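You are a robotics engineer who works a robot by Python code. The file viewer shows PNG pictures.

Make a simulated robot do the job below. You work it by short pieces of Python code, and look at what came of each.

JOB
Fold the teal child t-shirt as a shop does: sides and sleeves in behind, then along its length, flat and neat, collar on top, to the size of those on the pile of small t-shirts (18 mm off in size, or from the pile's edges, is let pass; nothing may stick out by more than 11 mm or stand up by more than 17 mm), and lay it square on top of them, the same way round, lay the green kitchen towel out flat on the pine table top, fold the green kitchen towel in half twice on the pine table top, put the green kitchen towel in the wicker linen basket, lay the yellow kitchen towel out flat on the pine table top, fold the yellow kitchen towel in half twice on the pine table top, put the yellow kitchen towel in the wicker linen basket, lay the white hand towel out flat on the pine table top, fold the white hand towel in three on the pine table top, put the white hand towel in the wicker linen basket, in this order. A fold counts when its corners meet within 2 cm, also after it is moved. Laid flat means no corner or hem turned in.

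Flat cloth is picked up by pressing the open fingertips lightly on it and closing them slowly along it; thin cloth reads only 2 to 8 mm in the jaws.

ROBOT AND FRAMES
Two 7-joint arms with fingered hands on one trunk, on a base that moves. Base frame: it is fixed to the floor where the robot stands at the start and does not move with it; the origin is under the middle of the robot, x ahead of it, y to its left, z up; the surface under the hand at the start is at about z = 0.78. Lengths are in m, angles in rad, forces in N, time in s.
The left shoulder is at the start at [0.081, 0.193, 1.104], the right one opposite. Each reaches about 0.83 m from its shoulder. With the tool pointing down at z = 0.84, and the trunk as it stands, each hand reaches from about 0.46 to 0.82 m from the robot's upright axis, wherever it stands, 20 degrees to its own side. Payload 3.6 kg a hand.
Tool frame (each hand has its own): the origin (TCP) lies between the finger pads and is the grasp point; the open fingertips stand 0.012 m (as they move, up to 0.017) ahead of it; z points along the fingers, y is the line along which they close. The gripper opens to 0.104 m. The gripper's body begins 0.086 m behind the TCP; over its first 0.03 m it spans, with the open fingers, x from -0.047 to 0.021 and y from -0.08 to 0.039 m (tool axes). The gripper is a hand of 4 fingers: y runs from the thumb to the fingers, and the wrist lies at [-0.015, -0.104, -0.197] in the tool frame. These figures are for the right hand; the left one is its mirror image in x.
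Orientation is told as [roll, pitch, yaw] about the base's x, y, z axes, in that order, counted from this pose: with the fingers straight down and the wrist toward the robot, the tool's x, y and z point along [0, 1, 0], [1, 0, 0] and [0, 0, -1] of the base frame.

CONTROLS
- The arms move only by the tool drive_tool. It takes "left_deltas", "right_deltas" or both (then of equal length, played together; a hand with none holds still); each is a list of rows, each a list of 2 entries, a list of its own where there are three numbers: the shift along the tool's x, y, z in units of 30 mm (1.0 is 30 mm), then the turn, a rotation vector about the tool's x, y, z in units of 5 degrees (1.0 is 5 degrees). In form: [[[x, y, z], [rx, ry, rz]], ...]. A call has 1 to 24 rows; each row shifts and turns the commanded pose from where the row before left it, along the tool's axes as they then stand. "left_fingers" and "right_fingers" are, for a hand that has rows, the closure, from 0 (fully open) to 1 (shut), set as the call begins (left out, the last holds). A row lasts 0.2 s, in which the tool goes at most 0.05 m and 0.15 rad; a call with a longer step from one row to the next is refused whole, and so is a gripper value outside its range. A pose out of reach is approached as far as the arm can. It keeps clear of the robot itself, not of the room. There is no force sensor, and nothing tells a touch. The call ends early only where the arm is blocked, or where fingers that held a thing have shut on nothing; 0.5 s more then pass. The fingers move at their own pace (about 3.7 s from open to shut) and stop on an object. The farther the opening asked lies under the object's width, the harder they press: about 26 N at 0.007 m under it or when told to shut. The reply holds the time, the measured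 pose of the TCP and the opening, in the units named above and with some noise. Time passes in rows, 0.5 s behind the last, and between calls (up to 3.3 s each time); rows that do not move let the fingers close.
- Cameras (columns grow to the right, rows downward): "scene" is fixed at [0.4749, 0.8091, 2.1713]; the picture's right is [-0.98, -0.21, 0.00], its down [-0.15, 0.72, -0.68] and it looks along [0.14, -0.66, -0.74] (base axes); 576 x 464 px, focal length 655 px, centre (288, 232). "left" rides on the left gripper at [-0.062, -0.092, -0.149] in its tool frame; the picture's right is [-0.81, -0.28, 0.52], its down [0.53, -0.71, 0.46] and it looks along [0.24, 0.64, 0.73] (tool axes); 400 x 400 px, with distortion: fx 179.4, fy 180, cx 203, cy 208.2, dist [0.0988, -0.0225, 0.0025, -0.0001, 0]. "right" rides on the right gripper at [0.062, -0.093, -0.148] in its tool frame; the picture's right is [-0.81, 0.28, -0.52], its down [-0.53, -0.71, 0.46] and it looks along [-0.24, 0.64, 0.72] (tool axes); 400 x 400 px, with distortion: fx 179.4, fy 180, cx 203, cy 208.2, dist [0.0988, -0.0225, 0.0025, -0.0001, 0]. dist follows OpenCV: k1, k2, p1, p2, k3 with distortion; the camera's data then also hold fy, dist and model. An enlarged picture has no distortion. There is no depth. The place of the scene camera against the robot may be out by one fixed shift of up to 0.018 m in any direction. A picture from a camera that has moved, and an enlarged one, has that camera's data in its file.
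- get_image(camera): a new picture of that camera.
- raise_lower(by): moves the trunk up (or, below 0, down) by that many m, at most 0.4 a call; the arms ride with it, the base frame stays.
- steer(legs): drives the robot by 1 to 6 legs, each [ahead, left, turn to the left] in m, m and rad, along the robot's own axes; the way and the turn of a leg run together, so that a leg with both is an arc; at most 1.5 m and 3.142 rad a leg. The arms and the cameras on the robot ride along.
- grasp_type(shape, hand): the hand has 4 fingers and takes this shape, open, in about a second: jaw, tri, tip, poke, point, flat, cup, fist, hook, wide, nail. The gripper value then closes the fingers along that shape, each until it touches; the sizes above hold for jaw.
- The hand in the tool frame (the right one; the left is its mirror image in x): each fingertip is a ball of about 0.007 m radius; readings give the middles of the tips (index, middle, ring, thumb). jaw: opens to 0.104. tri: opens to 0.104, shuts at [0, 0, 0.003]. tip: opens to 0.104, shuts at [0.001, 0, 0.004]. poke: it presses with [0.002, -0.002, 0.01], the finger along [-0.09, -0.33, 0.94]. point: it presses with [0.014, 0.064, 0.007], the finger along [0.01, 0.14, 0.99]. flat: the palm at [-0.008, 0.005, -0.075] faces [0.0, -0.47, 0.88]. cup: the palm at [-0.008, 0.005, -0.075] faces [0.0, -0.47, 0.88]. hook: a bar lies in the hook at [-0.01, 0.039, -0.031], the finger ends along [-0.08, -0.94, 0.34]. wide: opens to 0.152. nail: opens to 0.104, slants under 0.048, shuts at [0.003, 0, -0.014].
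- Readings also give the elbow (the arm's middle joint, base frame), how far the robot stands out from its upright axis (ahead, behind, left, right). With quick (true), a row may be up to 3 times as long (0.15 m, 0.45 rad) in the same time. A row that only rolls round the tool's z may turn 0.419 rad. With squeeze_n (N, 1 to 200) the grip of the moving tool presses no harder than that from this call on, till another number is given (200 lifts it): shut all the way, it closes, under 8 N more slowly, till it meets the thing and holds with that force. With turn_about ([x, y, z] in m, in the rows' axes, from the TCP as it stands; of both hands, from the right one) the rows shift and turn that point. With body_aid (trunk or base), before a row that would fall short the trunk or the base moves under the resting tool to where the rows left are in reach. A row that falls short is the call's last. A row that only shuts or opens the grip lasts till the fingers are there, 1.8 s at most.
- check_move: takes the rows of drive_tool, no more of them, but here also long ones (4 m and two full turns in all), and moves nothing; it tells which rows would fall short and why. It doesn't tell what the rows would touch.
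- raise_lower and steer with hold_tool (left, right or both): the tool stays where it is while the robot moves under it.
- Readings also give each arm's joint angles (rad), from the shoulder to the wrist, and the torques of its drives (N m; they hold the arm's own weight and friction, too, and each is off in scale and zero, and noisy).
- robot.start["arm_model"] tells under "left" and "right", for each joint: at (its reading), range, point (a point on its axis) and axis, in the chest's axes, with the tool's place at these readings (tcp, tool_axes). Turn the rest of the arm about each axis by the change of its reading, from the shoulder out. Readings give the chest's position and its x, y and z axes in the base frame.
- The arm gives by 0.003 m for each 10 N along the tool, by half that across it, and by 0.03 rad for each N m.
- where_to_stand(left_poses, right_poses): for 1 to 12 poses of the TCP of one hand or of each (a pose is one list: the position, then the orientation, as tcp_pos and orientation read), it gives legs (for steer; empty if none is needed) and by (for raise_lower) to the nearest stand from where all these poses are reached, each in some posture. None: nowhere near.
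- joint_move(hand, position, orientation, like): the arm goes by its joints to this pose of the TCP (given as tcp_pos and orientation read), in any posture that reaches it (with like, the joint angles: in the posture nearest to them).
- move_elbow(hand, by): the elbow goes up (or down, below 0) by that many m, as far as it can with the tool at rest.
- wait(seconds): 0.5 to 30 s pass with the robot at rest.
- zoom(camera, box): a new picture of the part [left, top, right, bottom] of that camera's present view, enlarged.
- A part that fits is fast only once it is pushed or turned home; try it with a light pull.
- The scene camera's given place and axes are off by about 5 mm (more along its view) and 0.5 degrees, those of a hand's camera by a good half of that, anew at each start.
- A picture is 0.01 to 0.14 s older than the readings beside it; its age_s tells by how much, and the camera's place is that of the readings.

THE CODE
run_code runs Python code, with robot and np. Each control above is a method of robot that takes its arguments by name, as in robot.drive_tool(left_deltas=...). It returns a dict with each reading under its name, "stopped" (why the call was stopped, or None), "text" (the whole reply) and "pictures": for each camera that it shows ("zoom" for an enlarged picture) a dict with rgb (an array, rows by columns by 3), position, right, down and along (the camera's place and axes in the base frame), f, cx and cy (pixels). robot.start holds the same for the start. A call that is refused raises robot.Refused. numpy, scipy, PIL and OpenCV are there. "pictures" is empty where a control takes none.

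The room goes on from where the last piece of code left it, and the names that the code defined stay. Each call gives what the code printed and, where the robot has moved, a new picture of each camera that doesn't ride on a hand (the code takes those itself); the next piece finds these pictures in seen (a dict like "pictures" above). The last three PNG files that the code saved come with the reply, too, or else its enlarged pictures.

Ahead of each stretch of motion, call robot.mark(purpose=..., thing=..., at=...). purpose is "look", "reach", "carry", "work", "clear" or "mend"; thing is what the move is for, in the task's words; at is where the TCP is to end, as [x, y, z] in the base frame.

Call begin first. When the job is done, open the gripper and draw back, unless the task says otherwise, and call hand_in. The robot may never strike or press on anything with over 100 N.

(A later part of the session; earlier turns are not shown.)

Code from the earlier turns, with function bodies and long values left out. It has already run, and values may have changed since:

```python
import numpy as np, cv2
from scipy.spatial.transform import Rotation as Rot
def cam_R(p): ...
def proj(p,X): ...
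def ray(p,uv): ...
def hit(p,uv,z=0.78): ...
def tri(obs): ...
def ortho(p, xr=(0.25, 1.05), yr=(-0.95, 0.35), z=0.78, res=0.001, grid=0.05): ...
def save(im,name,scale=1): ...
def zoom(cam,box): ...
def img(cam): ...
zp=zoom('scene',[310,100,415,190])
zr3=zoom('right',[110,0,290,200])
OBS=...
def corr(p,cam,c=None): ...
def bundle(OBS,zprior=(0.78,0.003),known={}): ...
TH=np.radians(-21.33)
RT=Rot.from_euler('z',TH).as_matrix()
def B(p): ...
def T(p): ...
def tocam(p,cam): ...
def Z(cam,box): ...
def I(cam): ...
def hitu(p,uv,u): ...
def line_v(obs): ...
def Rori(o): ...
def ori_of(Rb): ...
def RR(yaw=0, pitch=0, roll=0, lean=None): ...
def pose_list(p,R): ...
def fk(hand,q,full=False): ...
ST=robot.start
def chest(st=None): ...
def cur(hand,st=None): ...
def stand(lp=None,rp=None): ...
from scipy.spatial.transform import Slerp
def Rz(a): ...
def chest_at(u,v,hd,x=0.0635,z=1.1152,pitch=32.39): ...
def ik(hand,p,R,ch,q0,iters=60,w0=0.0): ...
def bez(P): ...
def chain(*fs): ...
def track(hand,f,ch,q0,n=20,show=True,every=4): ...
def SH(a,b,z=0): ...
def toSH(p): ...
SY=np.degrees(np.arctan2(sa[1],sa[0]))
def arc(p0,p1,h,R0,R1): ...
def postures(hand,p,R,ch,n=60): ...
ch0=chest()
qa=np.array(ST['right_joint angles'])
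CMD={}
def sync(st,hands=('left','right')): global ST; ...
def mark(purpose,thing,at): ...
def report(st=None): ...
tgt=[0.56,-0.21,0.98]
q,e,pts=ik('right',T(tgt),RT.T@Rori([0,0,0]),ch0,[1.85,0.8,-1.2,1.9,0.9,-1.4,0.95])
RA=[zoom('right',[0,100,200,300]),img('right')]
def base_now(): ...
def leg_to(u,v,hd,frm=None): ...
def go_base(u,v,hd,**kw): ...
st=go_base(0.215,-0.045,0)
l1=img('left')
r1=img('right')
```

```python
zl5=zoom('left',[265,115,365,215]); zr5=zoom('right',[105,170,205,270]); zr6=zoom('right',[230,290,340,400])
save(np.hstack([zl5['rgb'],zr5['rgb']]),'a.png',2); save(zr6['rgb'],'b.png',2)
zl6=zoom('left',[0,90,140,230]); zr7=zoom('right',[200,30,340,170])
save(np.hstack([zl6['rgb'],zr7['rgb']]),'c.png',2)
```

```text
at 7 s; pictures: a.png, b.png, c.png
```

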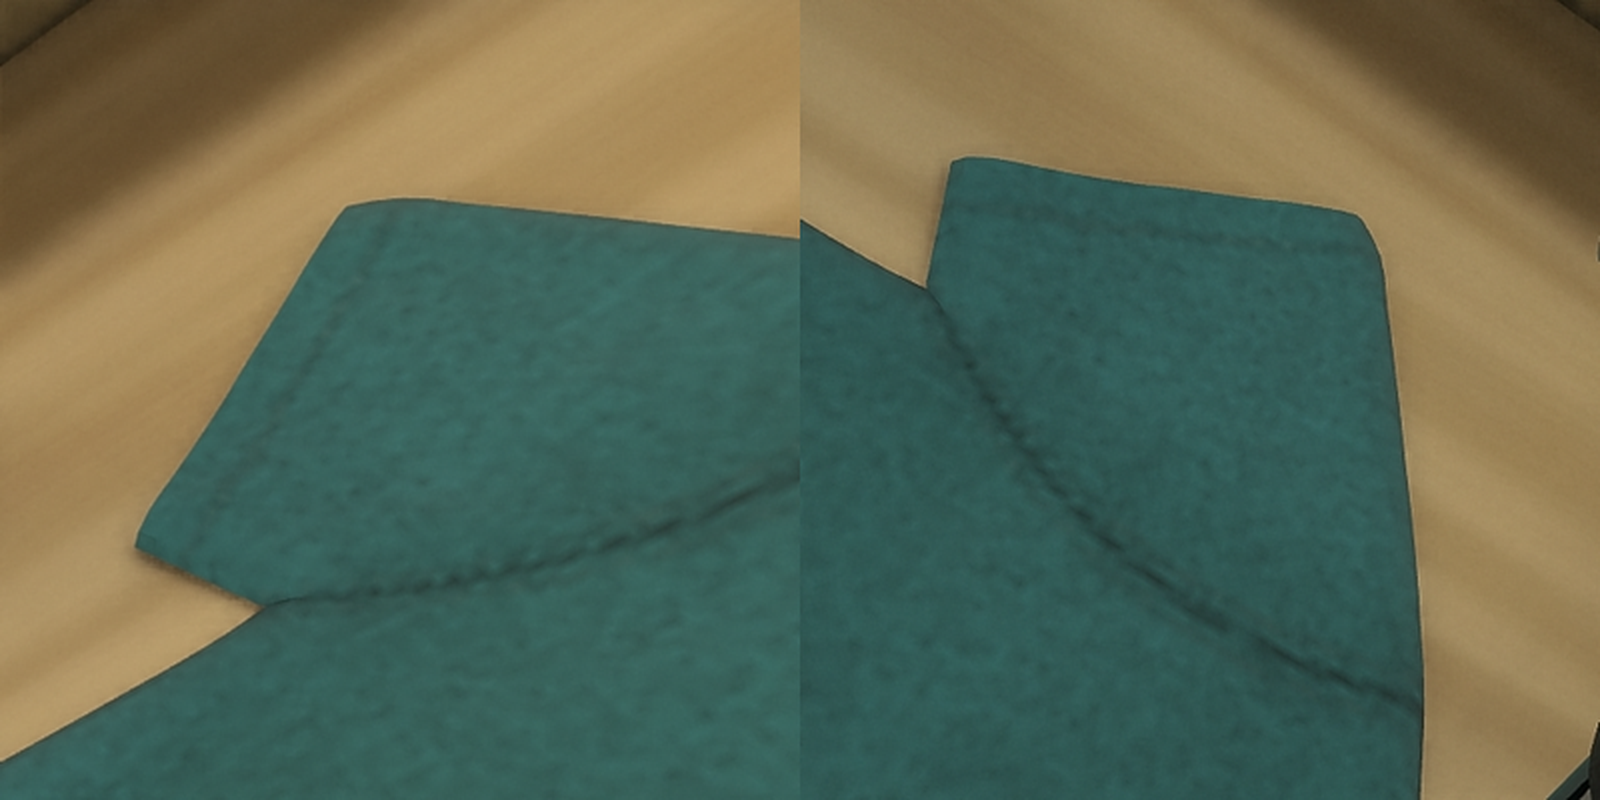

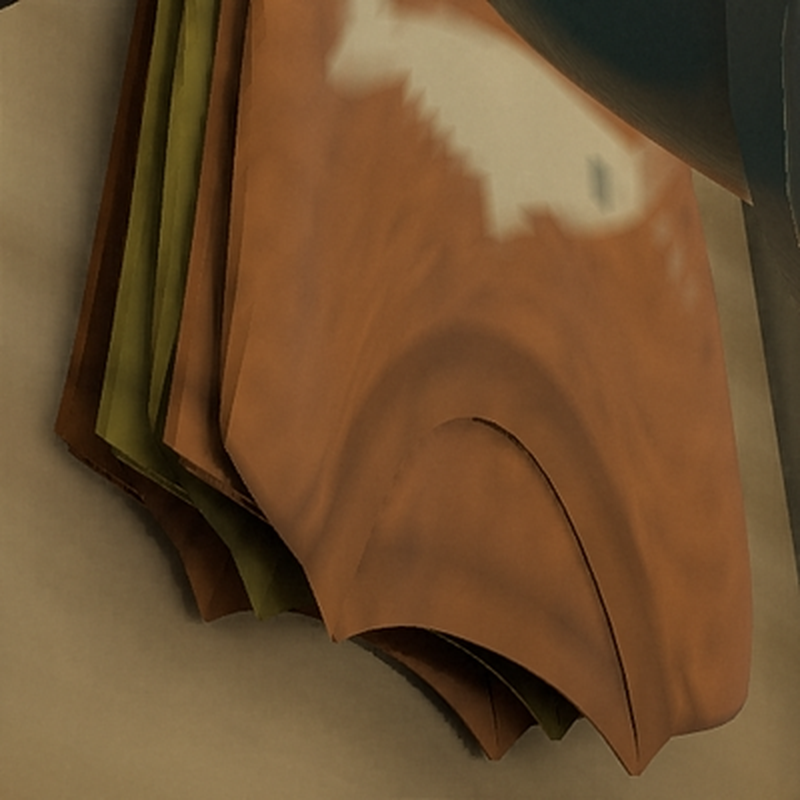

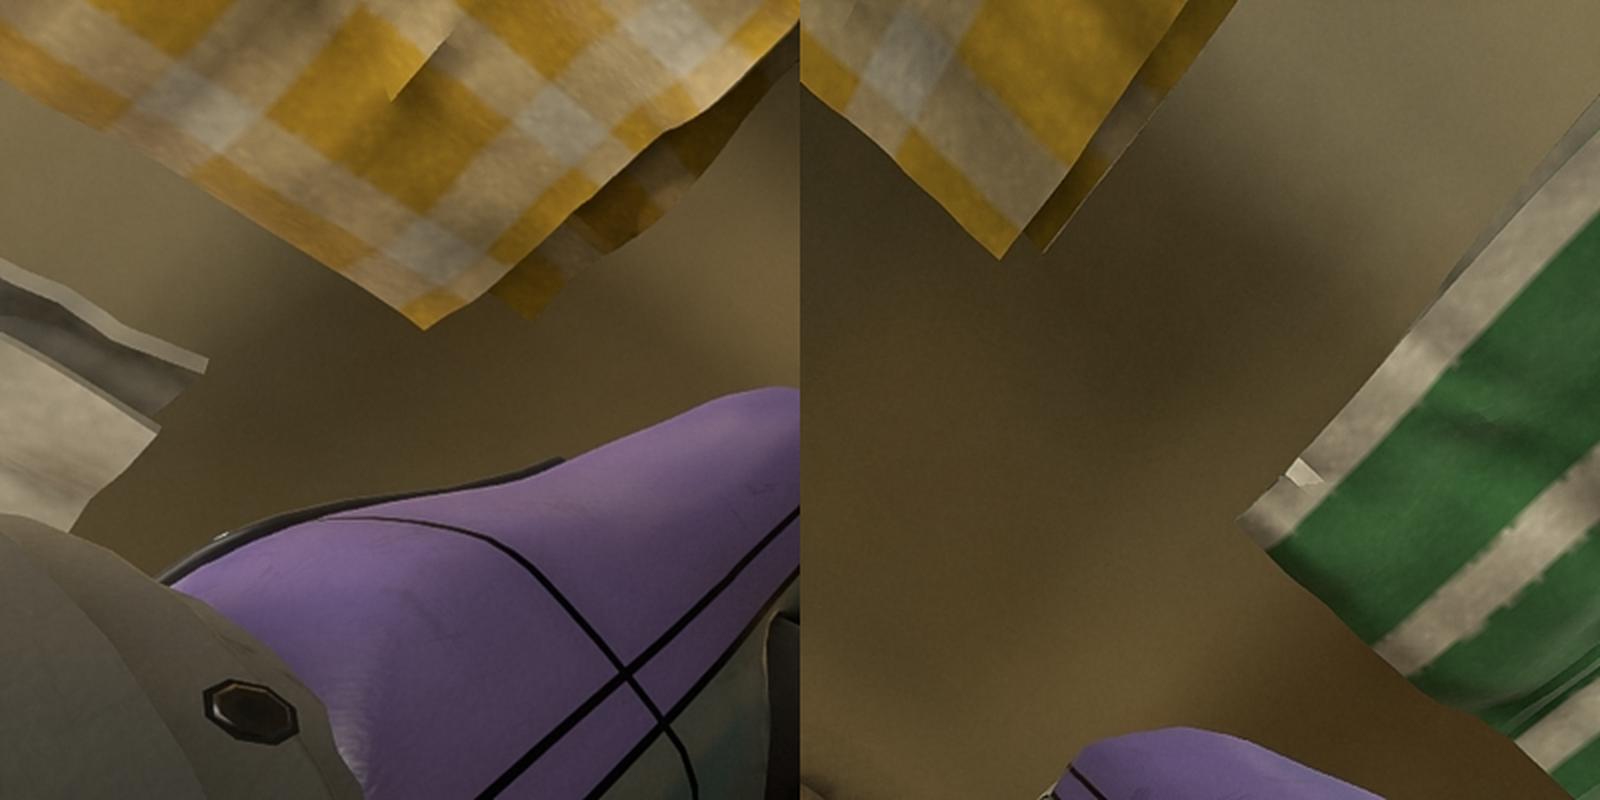

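```python
h2=lambda x,y:np.array([x,y])/2
OBS+=[('right',RA[0],'hemN',np.array([157,720])/2.5),('right',RA[0],'hemF',np.array([929,344])/2.5),
 ('left',zl5,'slF0',h2(135,545)),('left',zl5,'pitF',h2(261,607)),('left',zl5,'slF1',h2(348,206)),
 ('right',zr5,'slF0',h2(951-800,162)),('right',zr5,'pitF',h2(927-800,289)),('right',zr5,'slF1',h2(1360-800,217)),('right',zr5,'shF',h2(1424-800,708)),
 ('right',zr6,'pColL',h2(335,641)),('right',zr6,'pColR',h2(637,776)),('right',zr6,'pEye',h2(600,181)),('right',zr6,'pColRb',h2(495,761)),
 ('right',zr6,'pColLb',h2(205,622)),('scene',zp,'pColLb',h2(872,769)),('right',zr6,'pShL',h2(223,440)),('scene',zp,'pShL',h2(735,699)),
 ('right',zr6,'pHemL',h2(163,441)),('scene',zp,'pHemL',h2(733,742)),('right',zr6,'pHemLb',h2(54,432)),('scene',zp,'pHemLb',h2(716,849)),
 ('left',zl6,'yFL',h2(424,330)),('scene',zoom('scene',[170,40,300,210]),'yFL',np.array([200.,429])),('right',zr3,'yFL',np.array([384,700])/2.5)]
CORR,ZT_,PT=bundle(OBS)
for c in CORR: print(c,CORR[c].round(4))
PTt={k:T(v) for k,v in PT.items()}
for n in PT: print(n,PTt[n].round(4))
def rows_for(fs,v=0.04,w=0.13,ramp=2.0,minrows=1,nrows=None):
    S=np.linspace(0,1,201); D={h:[f(s) for s in S] for h,f in fs.items()}
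    c=np.zeros(200)
    for h in D:
        P=np.array([d[0] for d in D[h]]); Rr=Rot.from_matrix([d[1] for d in D[h]])
        c=np.maximum(c,np.maximum(np.linalg.norm(np.diff(P,axis=0),axis=1)/v,(Rr[:-1].inv()*Rr[1:]).magnitude()/w))
    C=np.r_[0,np.cumsum(c+1e-9)]
    N=nrows or max(minrows,int(np.ceil(C[-1]+min(ramp,C[-1]))))
    t=np.arange(N)+0.5; sp_=np.minimum(1,np.minimum(t,N-t)/max(ramp,1e-6)) if ramp>0 else np.ones(N)
    u=np.cumsum(sp_)/sp_.sum()*C[-1]; ss=np.interp(u,C,S)
    return {h:[f(s) for s in ss] for h,f in fs.items()}
def deltas(start,poses):
    p,R=start; out=[]
    for p2,R2 in poses:
        out.append([[float(x) for x in R.T@(np.array(p2)-p)/0.03],[float(x) for x in np.degrees(Rot.from_matrix(R.T@R2).as_rotvec())/5]]); p,R=np.array(p2),R2
    return out
def clo(w): return float(np.clip(1-w/0.104,0,1))
def play(poses,lw=None,rw=None,quiet=False,**kw):
    global ST
    n=len(next(iter(poses.values()))); k=int(np.ceil(n/24)); cuts=np.linspace(0,n,k+1).round().astype(int)
    for a,b in zip(cuts[:-1],cuts[1:]):
        args=dict(kw)
        for h in poses:
            args[h+'_deltas']=deltas(CMD[h],poses[h][a:b]); wd=lw if h=='left' else rw
            if wd is not None: args[h+'_fingers']=clo(wd)
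        st=robot.drive_tool(**args); ST=st
        for h in poses: CMD[h]=(np.array(poses[h][b-1][0]),poses[h][b-1][1])
        if st.get('stopped'):
            report(st); sync(st); return st
    if not quiet: report(st)
    return st
def check(poses):
    n=len(next(iter(poses.values()))); idx=np.unique(np.linspace(0,n-1,min(n,24)).round().astype(int))
    r=robot.check_move(**{h+'_deltas':deltas(CMD[h],[poses[h][i] for i in idx]) for h in poses}); print(r['text']); return r
def cat(*ps): return {h:sum([p[h] for p in ps],[]) for h in ps[0]}
def tips(h,st=None):
    st=st or ST; p,R=cur(h,st); return p+np.array(st[h+'_fingertips'])@R.T
GL=SH(0.170,0.478,0.815); GR=SH(0.268,0.128,0.815)
fs=dict(left=bez([CMD['left'],(GL+[-0.02,0,0.10],RR(SY)),(GL,RR(SY))]),right=bez([CMD['right'],(GR+[-0.08,0,0.05],RR(SY)),(GR,RR(SY))]))
P1=rows_for(fs); print(len(P1['left']))
P2=rows_for(dict(left=arc(SH(0.15,0.48,0.795),SH(0.045,0.48,0.805),0.045,RR(SY),RR(SY,30)),right=arc(SH(0.25,0.13,0.795),SH(-0.055,0.13,0.805),0.13,RR(SY),RR(SY,30))))
P0=dict(left=[(GL-[0,0,0.02],RR(SY))],right=[(GR-[0,0,0.02],RR(SY))])
check(cat(P1,P0)); check(cat(P1,P2))
```

```text
cost 20.604238029007412 zt 0.779418148546054
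scene [-0.005   0.0014  0.0065 -0.0046 -0.004  -0.0022]
left [ 0.0009  0.     -0.0024  0.0025 -0.0065  0.0001]
right [-0.0025 -0.0031  0.0001  0.0048  0.0011 -0.0003]
colF [ 0.7373 -0.3489  0.7839]
colN [ 0.6238 -0.3455  0.7831]
hemF [0.879  0.1458 0.7835]
hemN [0.5152 0.1581 0.784 ]
pColL [ 0.7152 -0.5234  0.8282]
pColLb [ 0.7126 -0.521   0.7889]
pColR [ 0.7139 -0.6294  0.8286]
pColRb [ 0.7088 -0.6262  0.7895]
pEye [ 0.8532 -0.6248  0.8367]
pHemL [ 0.7396 -0.4733  0.8214]
pHemLb [ 0.7387 -0.4723  0.7809]
pShL [ 0.7429 -0.4808  0.8324]
pitF [ 0.8738 -0.1464  0.7821]
pitN [ 0.5034 -0.1335  0.7834]
shF [ 0.8372 -0.3081  0.7832]
shN [ 0.529  -0.2976  0.783 ]
slF0 [ 0.9077 -0.1331  0.7843]
slF1 [ 0.9666 -0.2338  0.7835]
slN0 [ 0.4698 -0.1169  0.7834]
slN1 [ 0.4036 -0.2154  0.7835]
tFL [1.113  0.279  0.7782]
tFR [ 1.1113 -0.7958  0.7784]
tNL [0.4192 0.2811 0.7785]
tNR [ 0.4169 -0.7958  0.7784]
yFL [0.941  0.092  1.0677]
9
every row is in reach
left fingertips at the last pose, as now bent (base frame): [[0.906, -0.228, 0.792], [0.914, -0.212, 0.791], [0.921, -0.198, 0.795], [0.801, -0.176, 0.793]]
right fingertips at the last pose, as now bent (base frame): [[0.864, -0.577, 0.793], [0.858, -0.593, 0.792], [0.851, -0.609, 0.796], [0.754, -0.537, 0.794]]
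right hand would fall short: row 19, 20, 21, 22 (row 19: joint 4 at its end (1 is at the shoulder); short by 0.016 m and 0.017 rad; the last pose is in reach with the trunk moved by 0.05 m; with body_aid the robot looks for a place from which the rows are in reach)
left fingertips at the last pose, as now bent (base frame): [[0.787, -0.174, 0.831], [0.794, -0.159, 0.831], [0.8, -0.144, 0.835], [0.695, -0.129, 0.774]]
right fingertips at the last pose, as now bent (base frame): [[0.562, -0.446, 0.832], [0.556, -0.462, 0.832], [0.548, -0.477, 0.835], [0.466, -0.411, 0.774]]
at 7 s; pictures: scene, 052_zoom.png
```

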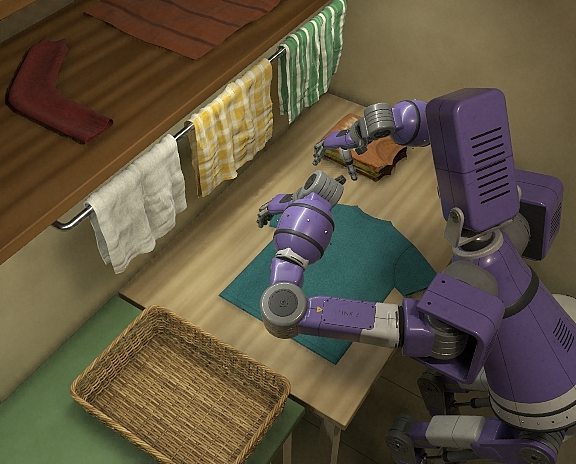

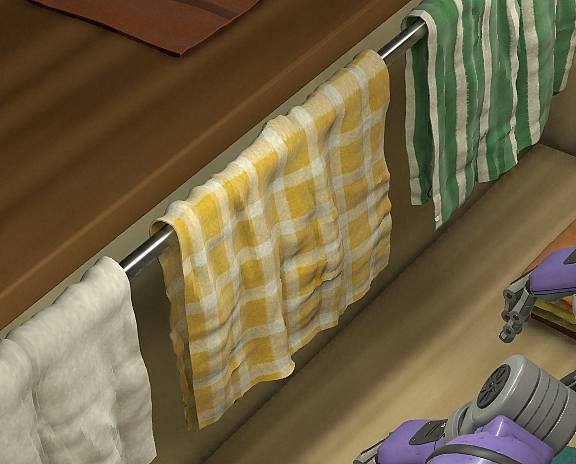

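```python
ZT=0.7795
SO=(PTt['colF']+PTt['colN'])/2; sb=(PTt['hemF']+PTt['hemN'])/2-SO; sb[2]=0; sb/=np.linalg.norm(sb); sa=np.array([sb[1],-sb[0],0]); SO[2]=0
SY=np.degrees(np.arctan2(sa[1],sa[0])); print(SY)
for k in PTt:
    if k[0] in 'hsc' or k.startswith('pit'): print(k,toSH(PTt[k]).round(4),end='; ')
GL=SH(0.169,0.477,0.812); GR=SH(0.262,0.128,0.812)
fs=dict(left=bez([CMD['left'],(GL+[-0.02,0,0.10],RR(SY)),(GL,RR(SY))]),right=bez([CMD['right'],(GR+[-0.08,0,0.05],RR(SY)),(GR,RR(SY))]))
mark('reach','teal child t-shirt',GR)
st=play(rows_for(fs,minrows=11),lw=0.04,rw=0.04)
print(st['text']); print(tips('left').round(4),tips('right').round(4))
def hz(box=None,name='h.png',s=2):
    bl=box or [150,170,290,310]; br=[406-bl[2],bl[1],406-bl[0],bl[3]]
    a=Z('left',bl); b=Z('right',br); save(np.hstack([a['rgb'],b['rgb']]),name,s); return a,b
def hv(name='v.png'):
    a=I('left'); b=I('right'); save(np.hstack([a['rgb'],b['rgb']]),name,2); return a,b
a,b=hz()
```

```text
-1.9029440643450437
colF [0.0568 0.0002]; colN [-0.0568 -0.0002]; hemF [0.182  0.4993]; hemN [-0.182   0.4995]; pitF [0.1865 0.2071]; pitN [-0.1841  0.2077]; shF [0.1553 0.0443]; shN [-0.1531  0.0446]; slF0 [0.22   0.2216]; slF1 [0.2822 0.1228]; slN0 [-0.2182  0.2232]; slN1 [-0.2811  0.1226]; l [0.8653 0.1237 0.812 ] d [ 0.  -0.2  0. ] ang 0.4 w 0.0402 q [ 1.79  0.7  -1.34  1.52  0.83 -1.11  0.88] el [0.54 0.33 1.02]
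r [ 0.947  -0.2273  0.8126] d [0.4 0.7 0.6] ang 0.4 w 0.0394 q [ 1.8   0.43 -1.19  0.96  0.85 -1.03  0.59] el [ 0.57 -0.34  1.02]
base [ 0.212 -0.05 ] -0.4 chest [ 0.277 -0.045  1.115] t 9.9
time_s: 9.9
left_tcp_pos: [0.851, -0.1995, 0.812]
left_orientation: [0.0, 0.003, -0.4]
left_grip_width: 0.0402
left_shape: jaw
left_fingertips: [[-0.0059, 0.0267, 0.0043], [0.0113, 0.0264, 0.0038], [0.0267, 0.0283, 0.0001], [0.0003, -0.0273, 0.0029]]
left_joint angles: [1.787, 0.705, -1.342, 1.517, 0.826, -1.107, 0.885]
left_joint torques: [16.4, 2.23, 6.48, 1.89, -0.23, 0.55, 0.12]
left_elbow: [0.621, 0.108, 1.023]
right_tcp_pos: [0.7995, -0.5562, 0.8126]
right_orientation: [-0.003, 0.002, -0.4]
right_grip_width: 0.0394
right_shape: jaw
right_fingertips: [[0.006, 0.0274, 0.0038], [-0.0101, 0.0266, 0.0041], [-0.027, 0.0282, -0.0002], [0.0006, -0.0283, 0.003]]
right_joint angles: [1.801, 0.428, -1.192, 0.965, 0.846, -1.028, 0.59]
right_joint torques: [15.86, 1.23, 4.09, 3.88, -0.32, 0.59, 0.14]
right_elbow: [0.409, -0.53, 1.017]
left joints allow a turn about the tool's z of: [1.571, -1.745]
right joints allow a turn about the tool's z of: [0.873, -0.698]
trunk travel left (down, up): [-0.336, 0.2]
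robot x, y, heading: [0.1794, -0.1241, -0.379]
stands out: [0.8, 0.28, 0.45, 0.37]
chest position: [0.2416, -0.1423, 1.1147]
chest axes: [[0.7836, -0.3139, -0.5362], [0.3718, 0.9283, -0.0001], [0.4978, -0.1993, 0.8441]]
[[0.8918 0.1171 0.8076]
 [0.892  0.1343 0.8081]
 [0.8943 0.1496 0.8118]
 [0.838  0.1248 0.8092]] [[ 0.9746 -0.2221  0.8087]
 [ 0.9733 -0.2381  0.8085]
 [ 0.9745 -0.2551  0.8128]
 [ 0.9188 -0.2259  0.8097]]
at 10 s; pictures: scene, h.png
```

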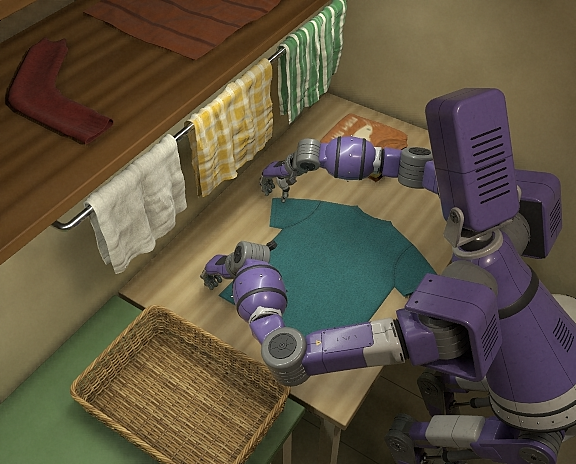

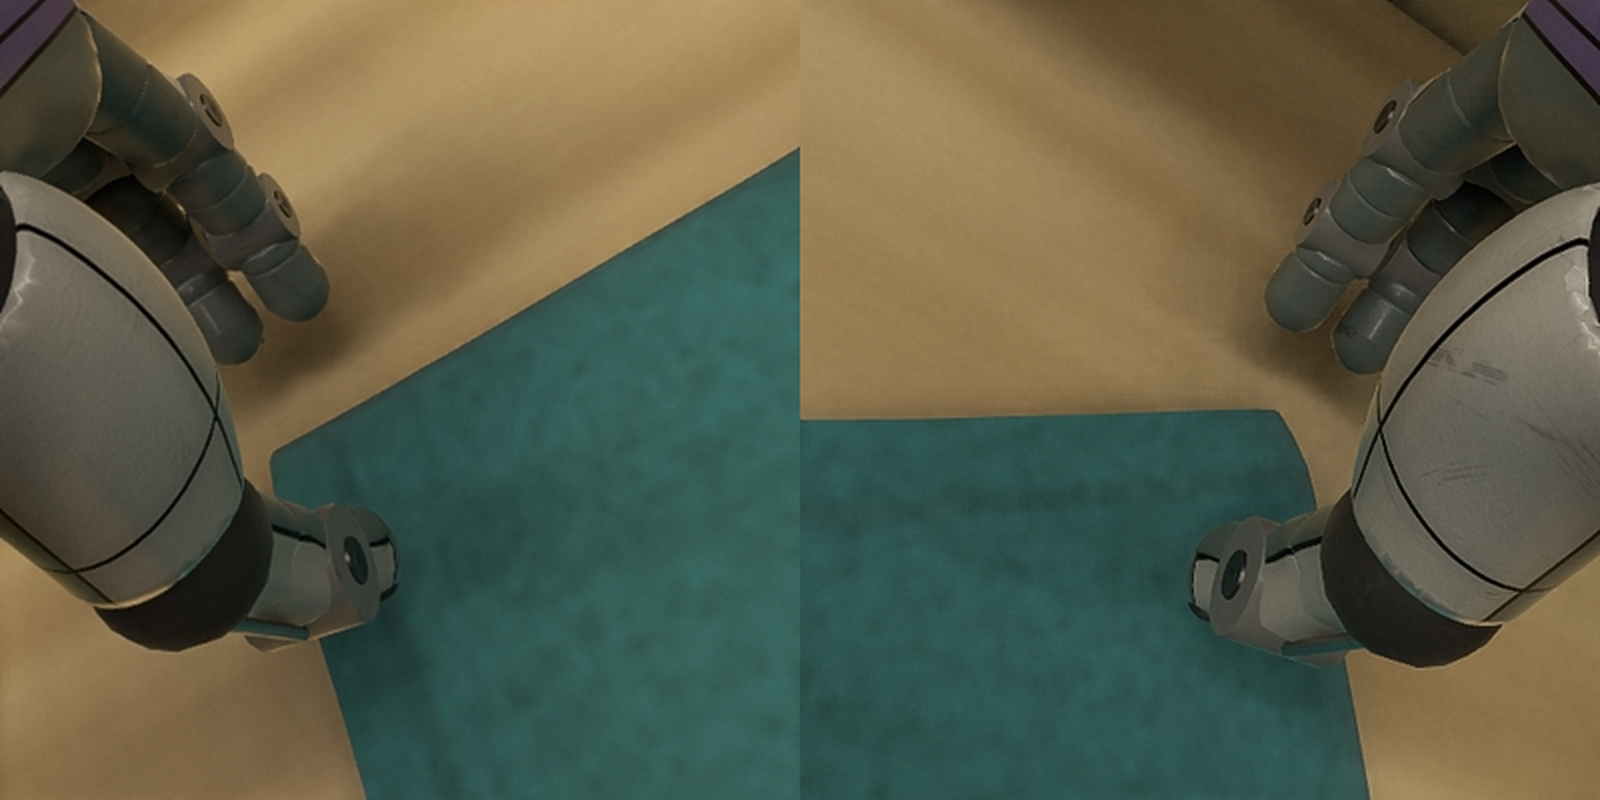

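```python
def line(h,p=None,R=None,d=None):
    p0,R0=CMD[h]; return bez([(p0,R0),(p0+np.array(d) if d is not None else p0 if p is None else p,R0 if R is None else R)])
def feel():
    for h in('left','right'): print(h[0],'tips',(np.array(ST[h+'_fingertips'])*1000).round(1).tolist(),'tq',ST[h+'_joint torques'],'tipz',(tips(h)[:,2]-0.007).round(4))
feel()
mark('reach','teal child t-shirt',GR-[0,0,0.022])
st=play(rows_for({h:line(h,d=[0,0,-0.022]) for h in CMD},v=0.008,ramp=1.5)); feel()
a,b=hz()
```

```text
l tips [[-5.9, 26.7, 4.3], [11.3, 26.4, 3.8], [26.7, 28.3, 0.1], [0.3, -27.3, 2.9]] tq [16.4, 2.23, 6.48, 1.89, -0.23, 0.55, 0.12] tipz [0.8006 0.8011 0.8048 0.8022]
r tips [[6.0, 27.4, 3.8], [-10.1, 26.6, 4.1], [-27.0, 28.2, -0.2], [0.6, -28.3, 3.0]] tq [15.86, 1.23, 4.09, 3.88, -0.32, 0.59, 0.14] tipz [0.8017 0.8015 0.8058 0.8027]
l [0.8655 0.1237 0.7924] d [ 0.2 -0.2  2.4] ang 0.2 w 0.0406 q [ 1.77  0.7  -1.37  1.49  0.81 -1.05  0.89] el [0.54 0.32 1.02]
r [ 0.9467 -0.2282  0.793 ] d [ 0.1 -0.2  3. ] ang 0.3 w 0.0394 q [ 1.77  0.42 -1.19  0.93  0.83 -0.99  0.59] el [ 0.57 -0.34  1.01]
base [ 0.212 -0.05 ] -0.4 chest [ 0.276 -0.045  1.114] t 11.1
l tips [[-5.9, 26.7, 4.3], [11.3, 26.4, 3.8], [26.7, 28.3, 0.1], [0.3, -27.3, 2.9]] tq [14.3, 1.59, 5.35, 1.25, -0.12, 0.36, 0.01] tipz [0.7811 0.7815 0.7852 0.7826]
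r tips [[6.0, 27.4, 3.8], [-10.1, 26.6, 4.1], [-27.0, 28.2, -0.2], [0.6, -28.3, 3.0]] tq [13.46, 0.31, 3.6, 2.97, -0.15, 0.42, 0.06] tipz [0.7822 0.7819 0.7863 0.783 ]
at 11 s; pictures: scene, h.png
```

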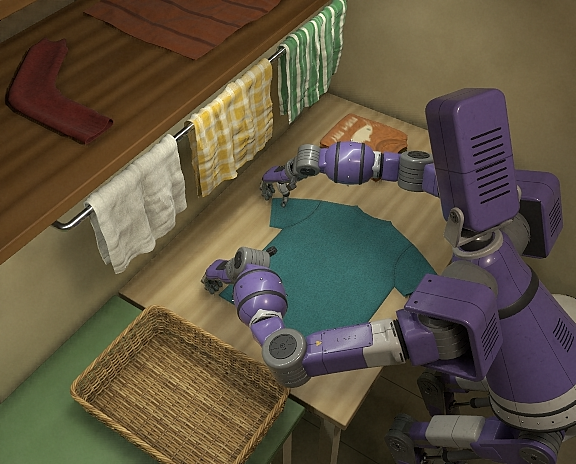

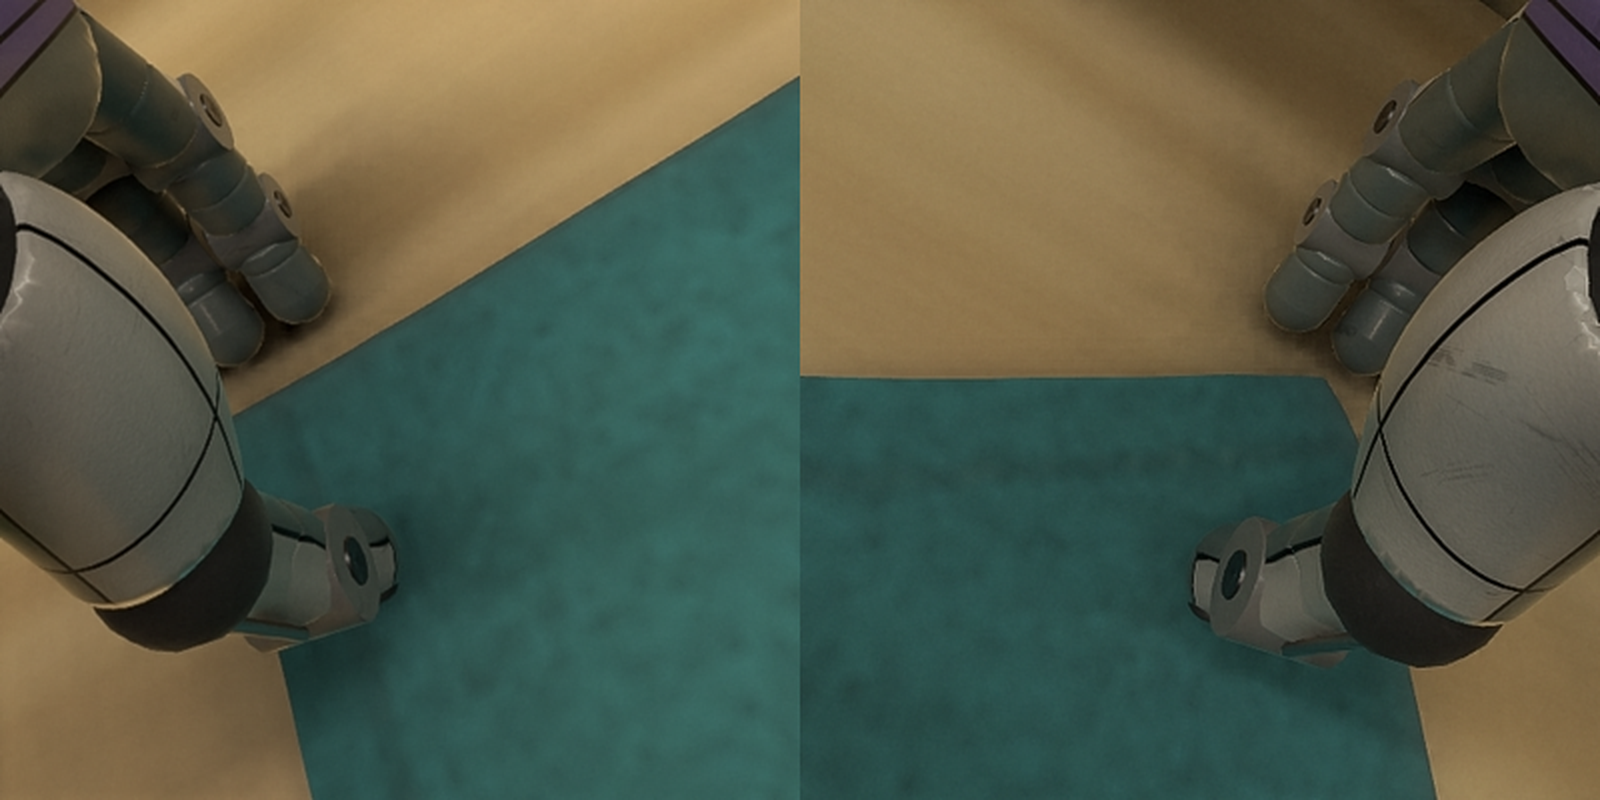

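```python
def pinch_rows(hands,shift,n_extra=1,dz=0,rate=0.0028):
    # shift: dict hand->signed distance along tool y
    n=int(np.ceil(max(abs(shift[h]) for h in hands)/rate-1e-6)); out={}
    for h in hands:
        p,R=CMD[h]; y=R[:,1].copy(); y[2]=0; y/=np.linalg.norm(y)
        out[h]=[(p+y*np.sign(shift[h])*min(abs(shift[h]),rate*(i+1.2))+np.array([0,0,dz*min(1,(i+1)/max(n,1))]),R) for i in range(n+n_extra)]
    return out
mark('reach','teal child t-shirt',CMD['right'][0]-sa*0.018)
st=play(pinch_rows(['left','right'],dict(left=-0.011,right=-0.011),0),lw=0.018,rw=0.018); feel()
a,b=hz([150,180,270,300])
zz=Z('scene',[190,160,330,310]); save(zz['rgb'],'s.png',2)
```

```text
l [0.8547 0.1245 0.7904] d [0.4 0.2 0.4] ang 0.1 w 0.016 q [ 1.75  0.73 -1.37  1.55  0.79 -1.07  0.92] el [0.53 0.33 1.01]
r [ 0.9361 -0.2275  0.7911] d [0.5 0.1 1.1] ang 0.3 w 0.0133 q [ 1.75  0.46 -1.19  1.03  0.81 -1.01  0.64] el [ 0.57 -0.35  1.  ]
base [ 0.212 -0.05 ] -0.4 chest [ 0.277 -0.045  1.114] t 12.4
l tips [[-5.4, 9.9, 1.4], [11.2, 11.7, 2.7], [27.4, 12.3, 0.8], [-1.7, -4.9, -0.9]] tq [14.81, 2.53, 5.76, 1.76, -0.1, 0.29, 0.06] tipz [0.782  0.7807 0.7826 0.7843]
r tips [[6.0, 13.1, 2.2], [-10.8, 10.5, 2.3], [-27.2, 11.4, 0.5], [0.9, -0.9, -2.2]] tq [14.89, 1.44, 4.11, 3.7, -0.26, 0.34, 0.12] tipz [0.7819 0.7818 0.7837 0.7863]
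at 13 s; pictures: scene, h.png, s.png
```

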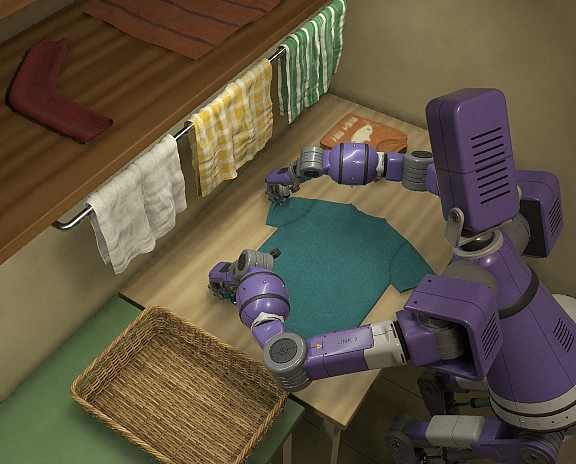

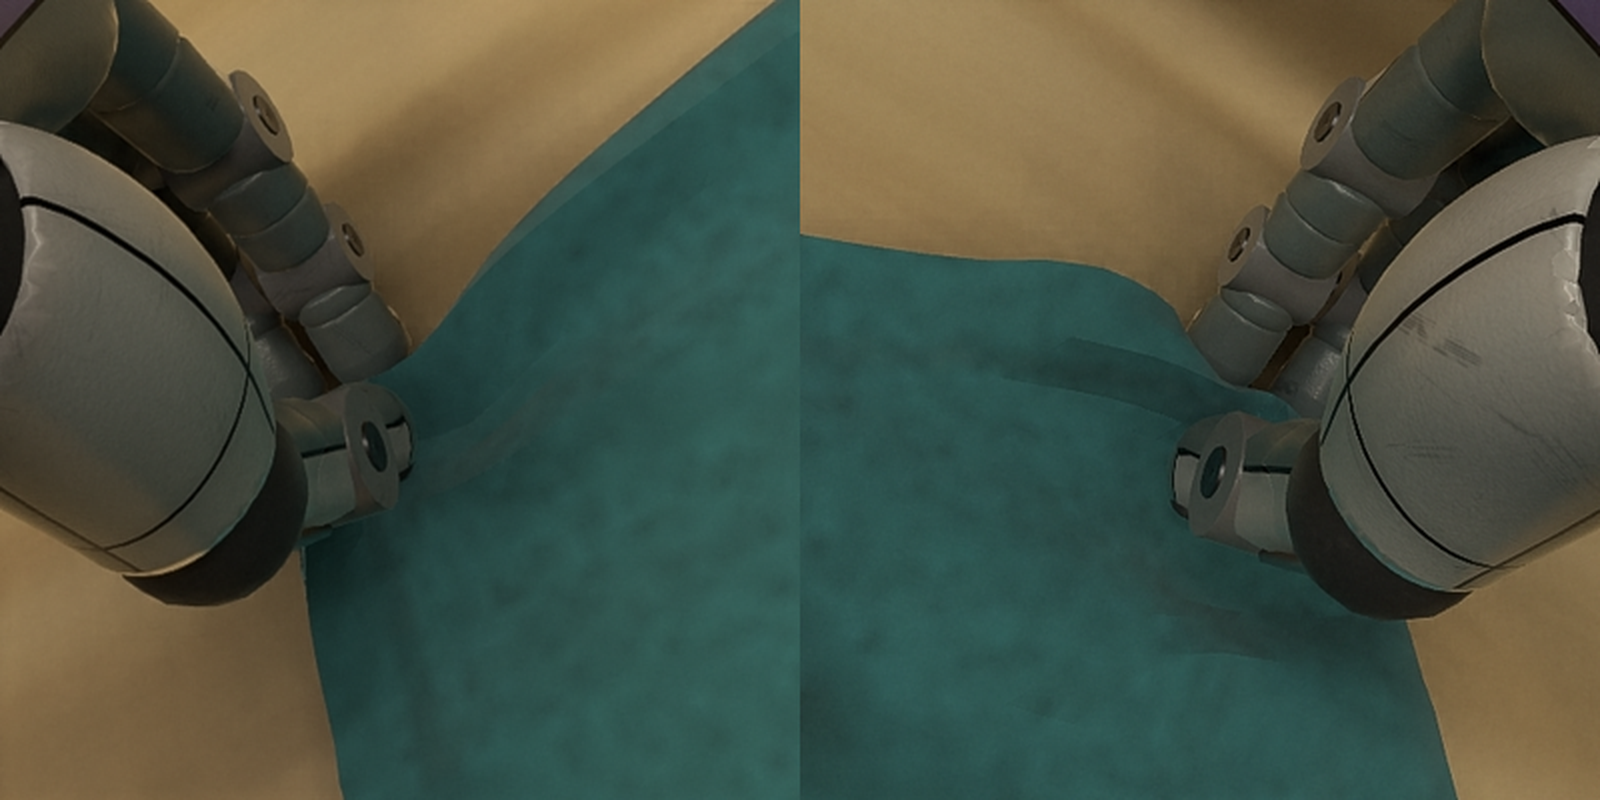

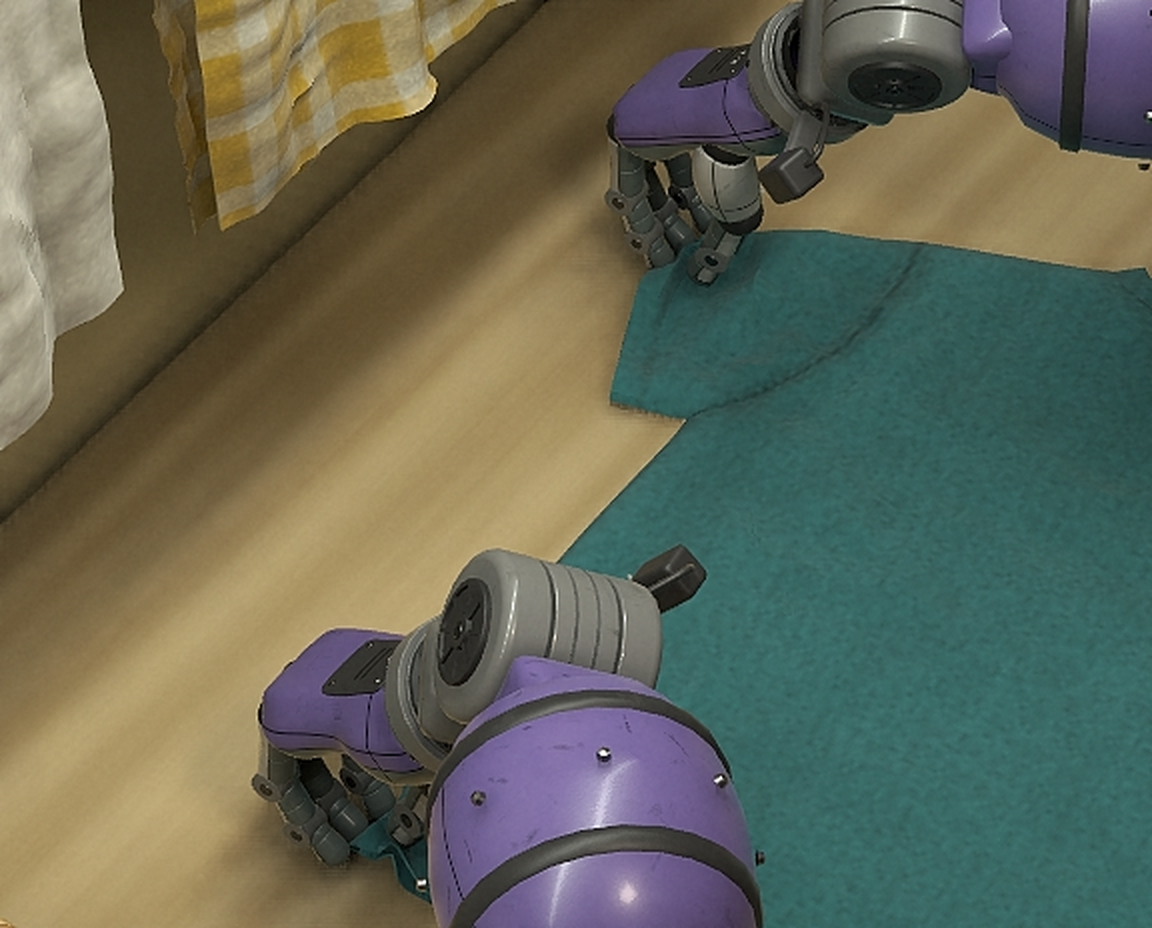

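```python
report()
mark('reach','teal child t-shirt',CMD['right'][0])
st=play({h:[CMD[h]]*3 for h in('left','right')},lw=0,rw=0); feel()
a,b=hz([150,180,270,300],'h1.png')
print([toSH(CMD[h][0]) for h in CMD])
```

```text
l [0.8547 0.1245 0.7904] d [0.4 0.2 0.4] ang 0.1 w 0.016 q [ 1.75  0.73 -1.37  1.55  0.79 -1.07  0.92] el [0.53 0.33 1.01]
r [ 0.9361 -0.2275  0.7911] d [0.5 0.1 1.1] ang 0.3 w 0.0133 q [ 1.75  0.46 -1.19  1.03  0.81 -1.01  0.64] el [ 0.57 -0.35  1.  ]
base [ 0.212 -0.05 ] -0.4 chest [ 0.277 -0.045  1.114] t 12.4
l [0.8543 0.1239 0.791 ] d [ 0.1 -0.3  1. ] ang 0.2 w 0.0012 q [ 1.75  0.73 -1.37  1.55  0.79 -1.07  0.92] el [0.53 0.33 1.01]
r [ 0.9359 -0.2273  0.7918] d [0.3 0.3 1.8] ang 0.3 w 0.0031 q [ 1.75  0.46 -1.19  1.03  0.81 -1.01  0.64] el [ 0.57 -0.35  1.  ]
base [ 0.212 -0.05 ] -0.4 chest [ 0.276 -0.045  1.114] t 14.4
l tips [[-12.8, 3.1, 1.2], [12.1, 7.7, 3.1], [27.1, 2.7, 1.5], [0.8, -3.0, -0.1]] tq [14.85, 2.12, 5.19, 1.22, -0.09, 0.05, 0.03] tipz [0.7828 0.7809 0.7825 0.7841]
r tips [[2.6, 11.1, 3.9], [-10.2, 6.9, 2.4], [-27.1, 5.2, 1.4], [0.5, -2.4, 0.6]] tq [14.57, 1.44, 3.83, 3.15, -0.16, 0.18, 0.06] tipz [0.7809 0.7824 0.7835 0.7842]
[array([0.158, 0.477]), array([0.251, 0.128])]
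at 15 s; pictures: scene, h1.png
```

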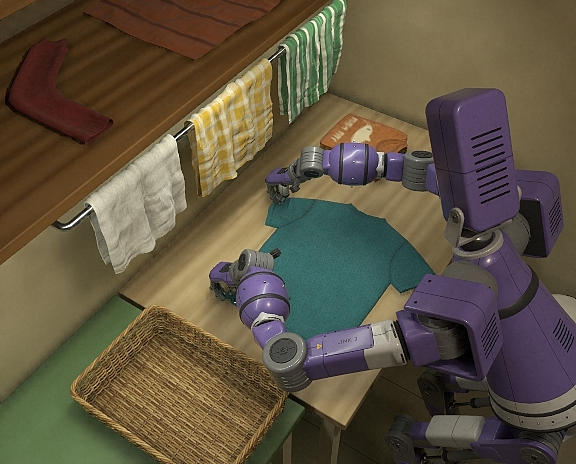

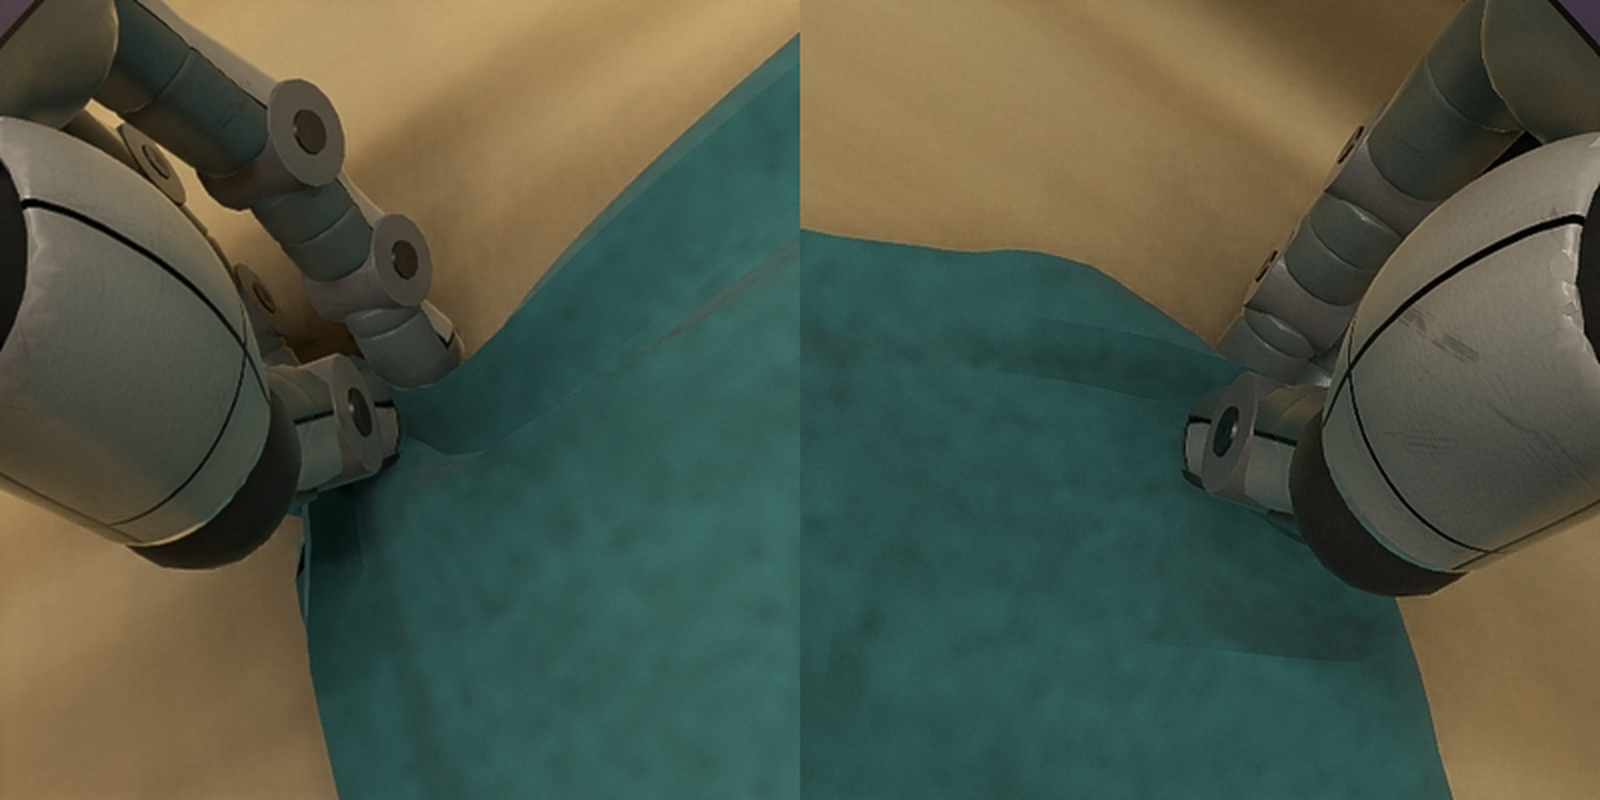

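```python
def arc2(p0,p1,h,R0,R1,pw=1.0):
    r=Slerp([0,1],Rot.from_matrix([R0,R1])); p0=np.array(p0);p1=np.array(p1)
    def f(s):
        t=0.75*(1-np.cos(np.pi*s))/2+0.25*s
        return p0+(p1-p0)*t+np.array([0,0,h*np.sin(np.pi*s)]),r(min(1,max(0,s))**pw).as_matrix()
    return f
def sub(f,a,b): return lambda s:f(a+(b-a)*s)
FA=dict(left=arc2(CMD['left'][0],SH(0.045,0.477,0.802),0.048,RR(SY),RR(SY,28),1.5),right=arc2(CMD['right'][0],SH(-0.048,0.128,0.804),0.125,RR(SY),RR(SY+12,24),2.5))
check(rows_for(FA,v=0.025))
mark('work','teal child t-shirt',FA['right'](1)[0])
st=play(rows_for({h:sub(FA[h],0,0.3) for h in FA},v=0.022)); feel()
a,b=hv()
zz=Z('scene',[190,150,370,330]); save(zz['rgb'],'s.png',2)
```

```text
right hand would fall short: row 15, 16, 17, 18 (row 15: joint 4 at its end (1 is at the shoulder); short by 0.005 m and 0.017 rad; the last pose is in reach with the trunk moved by 0.05 m; with body_aid the robot looks for a place from which the rows are in reach)
left fingertips at the last pose, as now bent (base frame): [[0.735, -0.164, 0.802], [0.749, -0.144, 0.802], [0.749, -0.126, 0.802], [0.736, -0.15, 0.8]]
right fingertips at the last pose, as now bent (base frame): [[0.525, -0.435, 0.805], [0.518, -0.446, 0.804], [0.513, -0.461, 0.805], [0.512, -0.433, 0.802]]
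l [0.8283 0.1245 0.8317] d [-0.1 -0.6  0.1] ang 0.3 w 0.0 q [ 1.76  0.83 -1.34  1.79  0.71 -1.15  1.03] el [0.51 0.36 1.02]
r [ 0.867  -0.2257  0.8948] d [-0.  -0.4  0.5] ang 0.2 w 0.0016 q [ 1.82  0.7  -1.14  1.57  0.84 -1.32  0.82] el [ 0.54 -0.42  1.04]
base [ 0.212 -0.05 ] -0.4 chest [ 0.277 -0.045  1.115] t 16.8
l tips [[-8.8, 5.1, 3.9], [11.3, 8.4, 4.2], [26.8, 2.0, 1.4], [0.7, -0.9, 0.7]] tq [14.65, 2.97, 6.54, 1.7, -0.37, 0.31, 0.11] tipz [0.8212 0.8212 0.8236 0.8239]
r tips [[7.8, 10.6, 5.2], [-11.1, 4.5, 1.8], [-27.4, 2.8, -0.1], [3.7, -2.2, 0.6]] tq [13.74, 0.82, 5.29, 2.57, -0.34, 0.48, 0.07] tipz [0.8828 0.8861 0.888  0.8871]
at 17 s; pictures: scene, v.png, s.png
```

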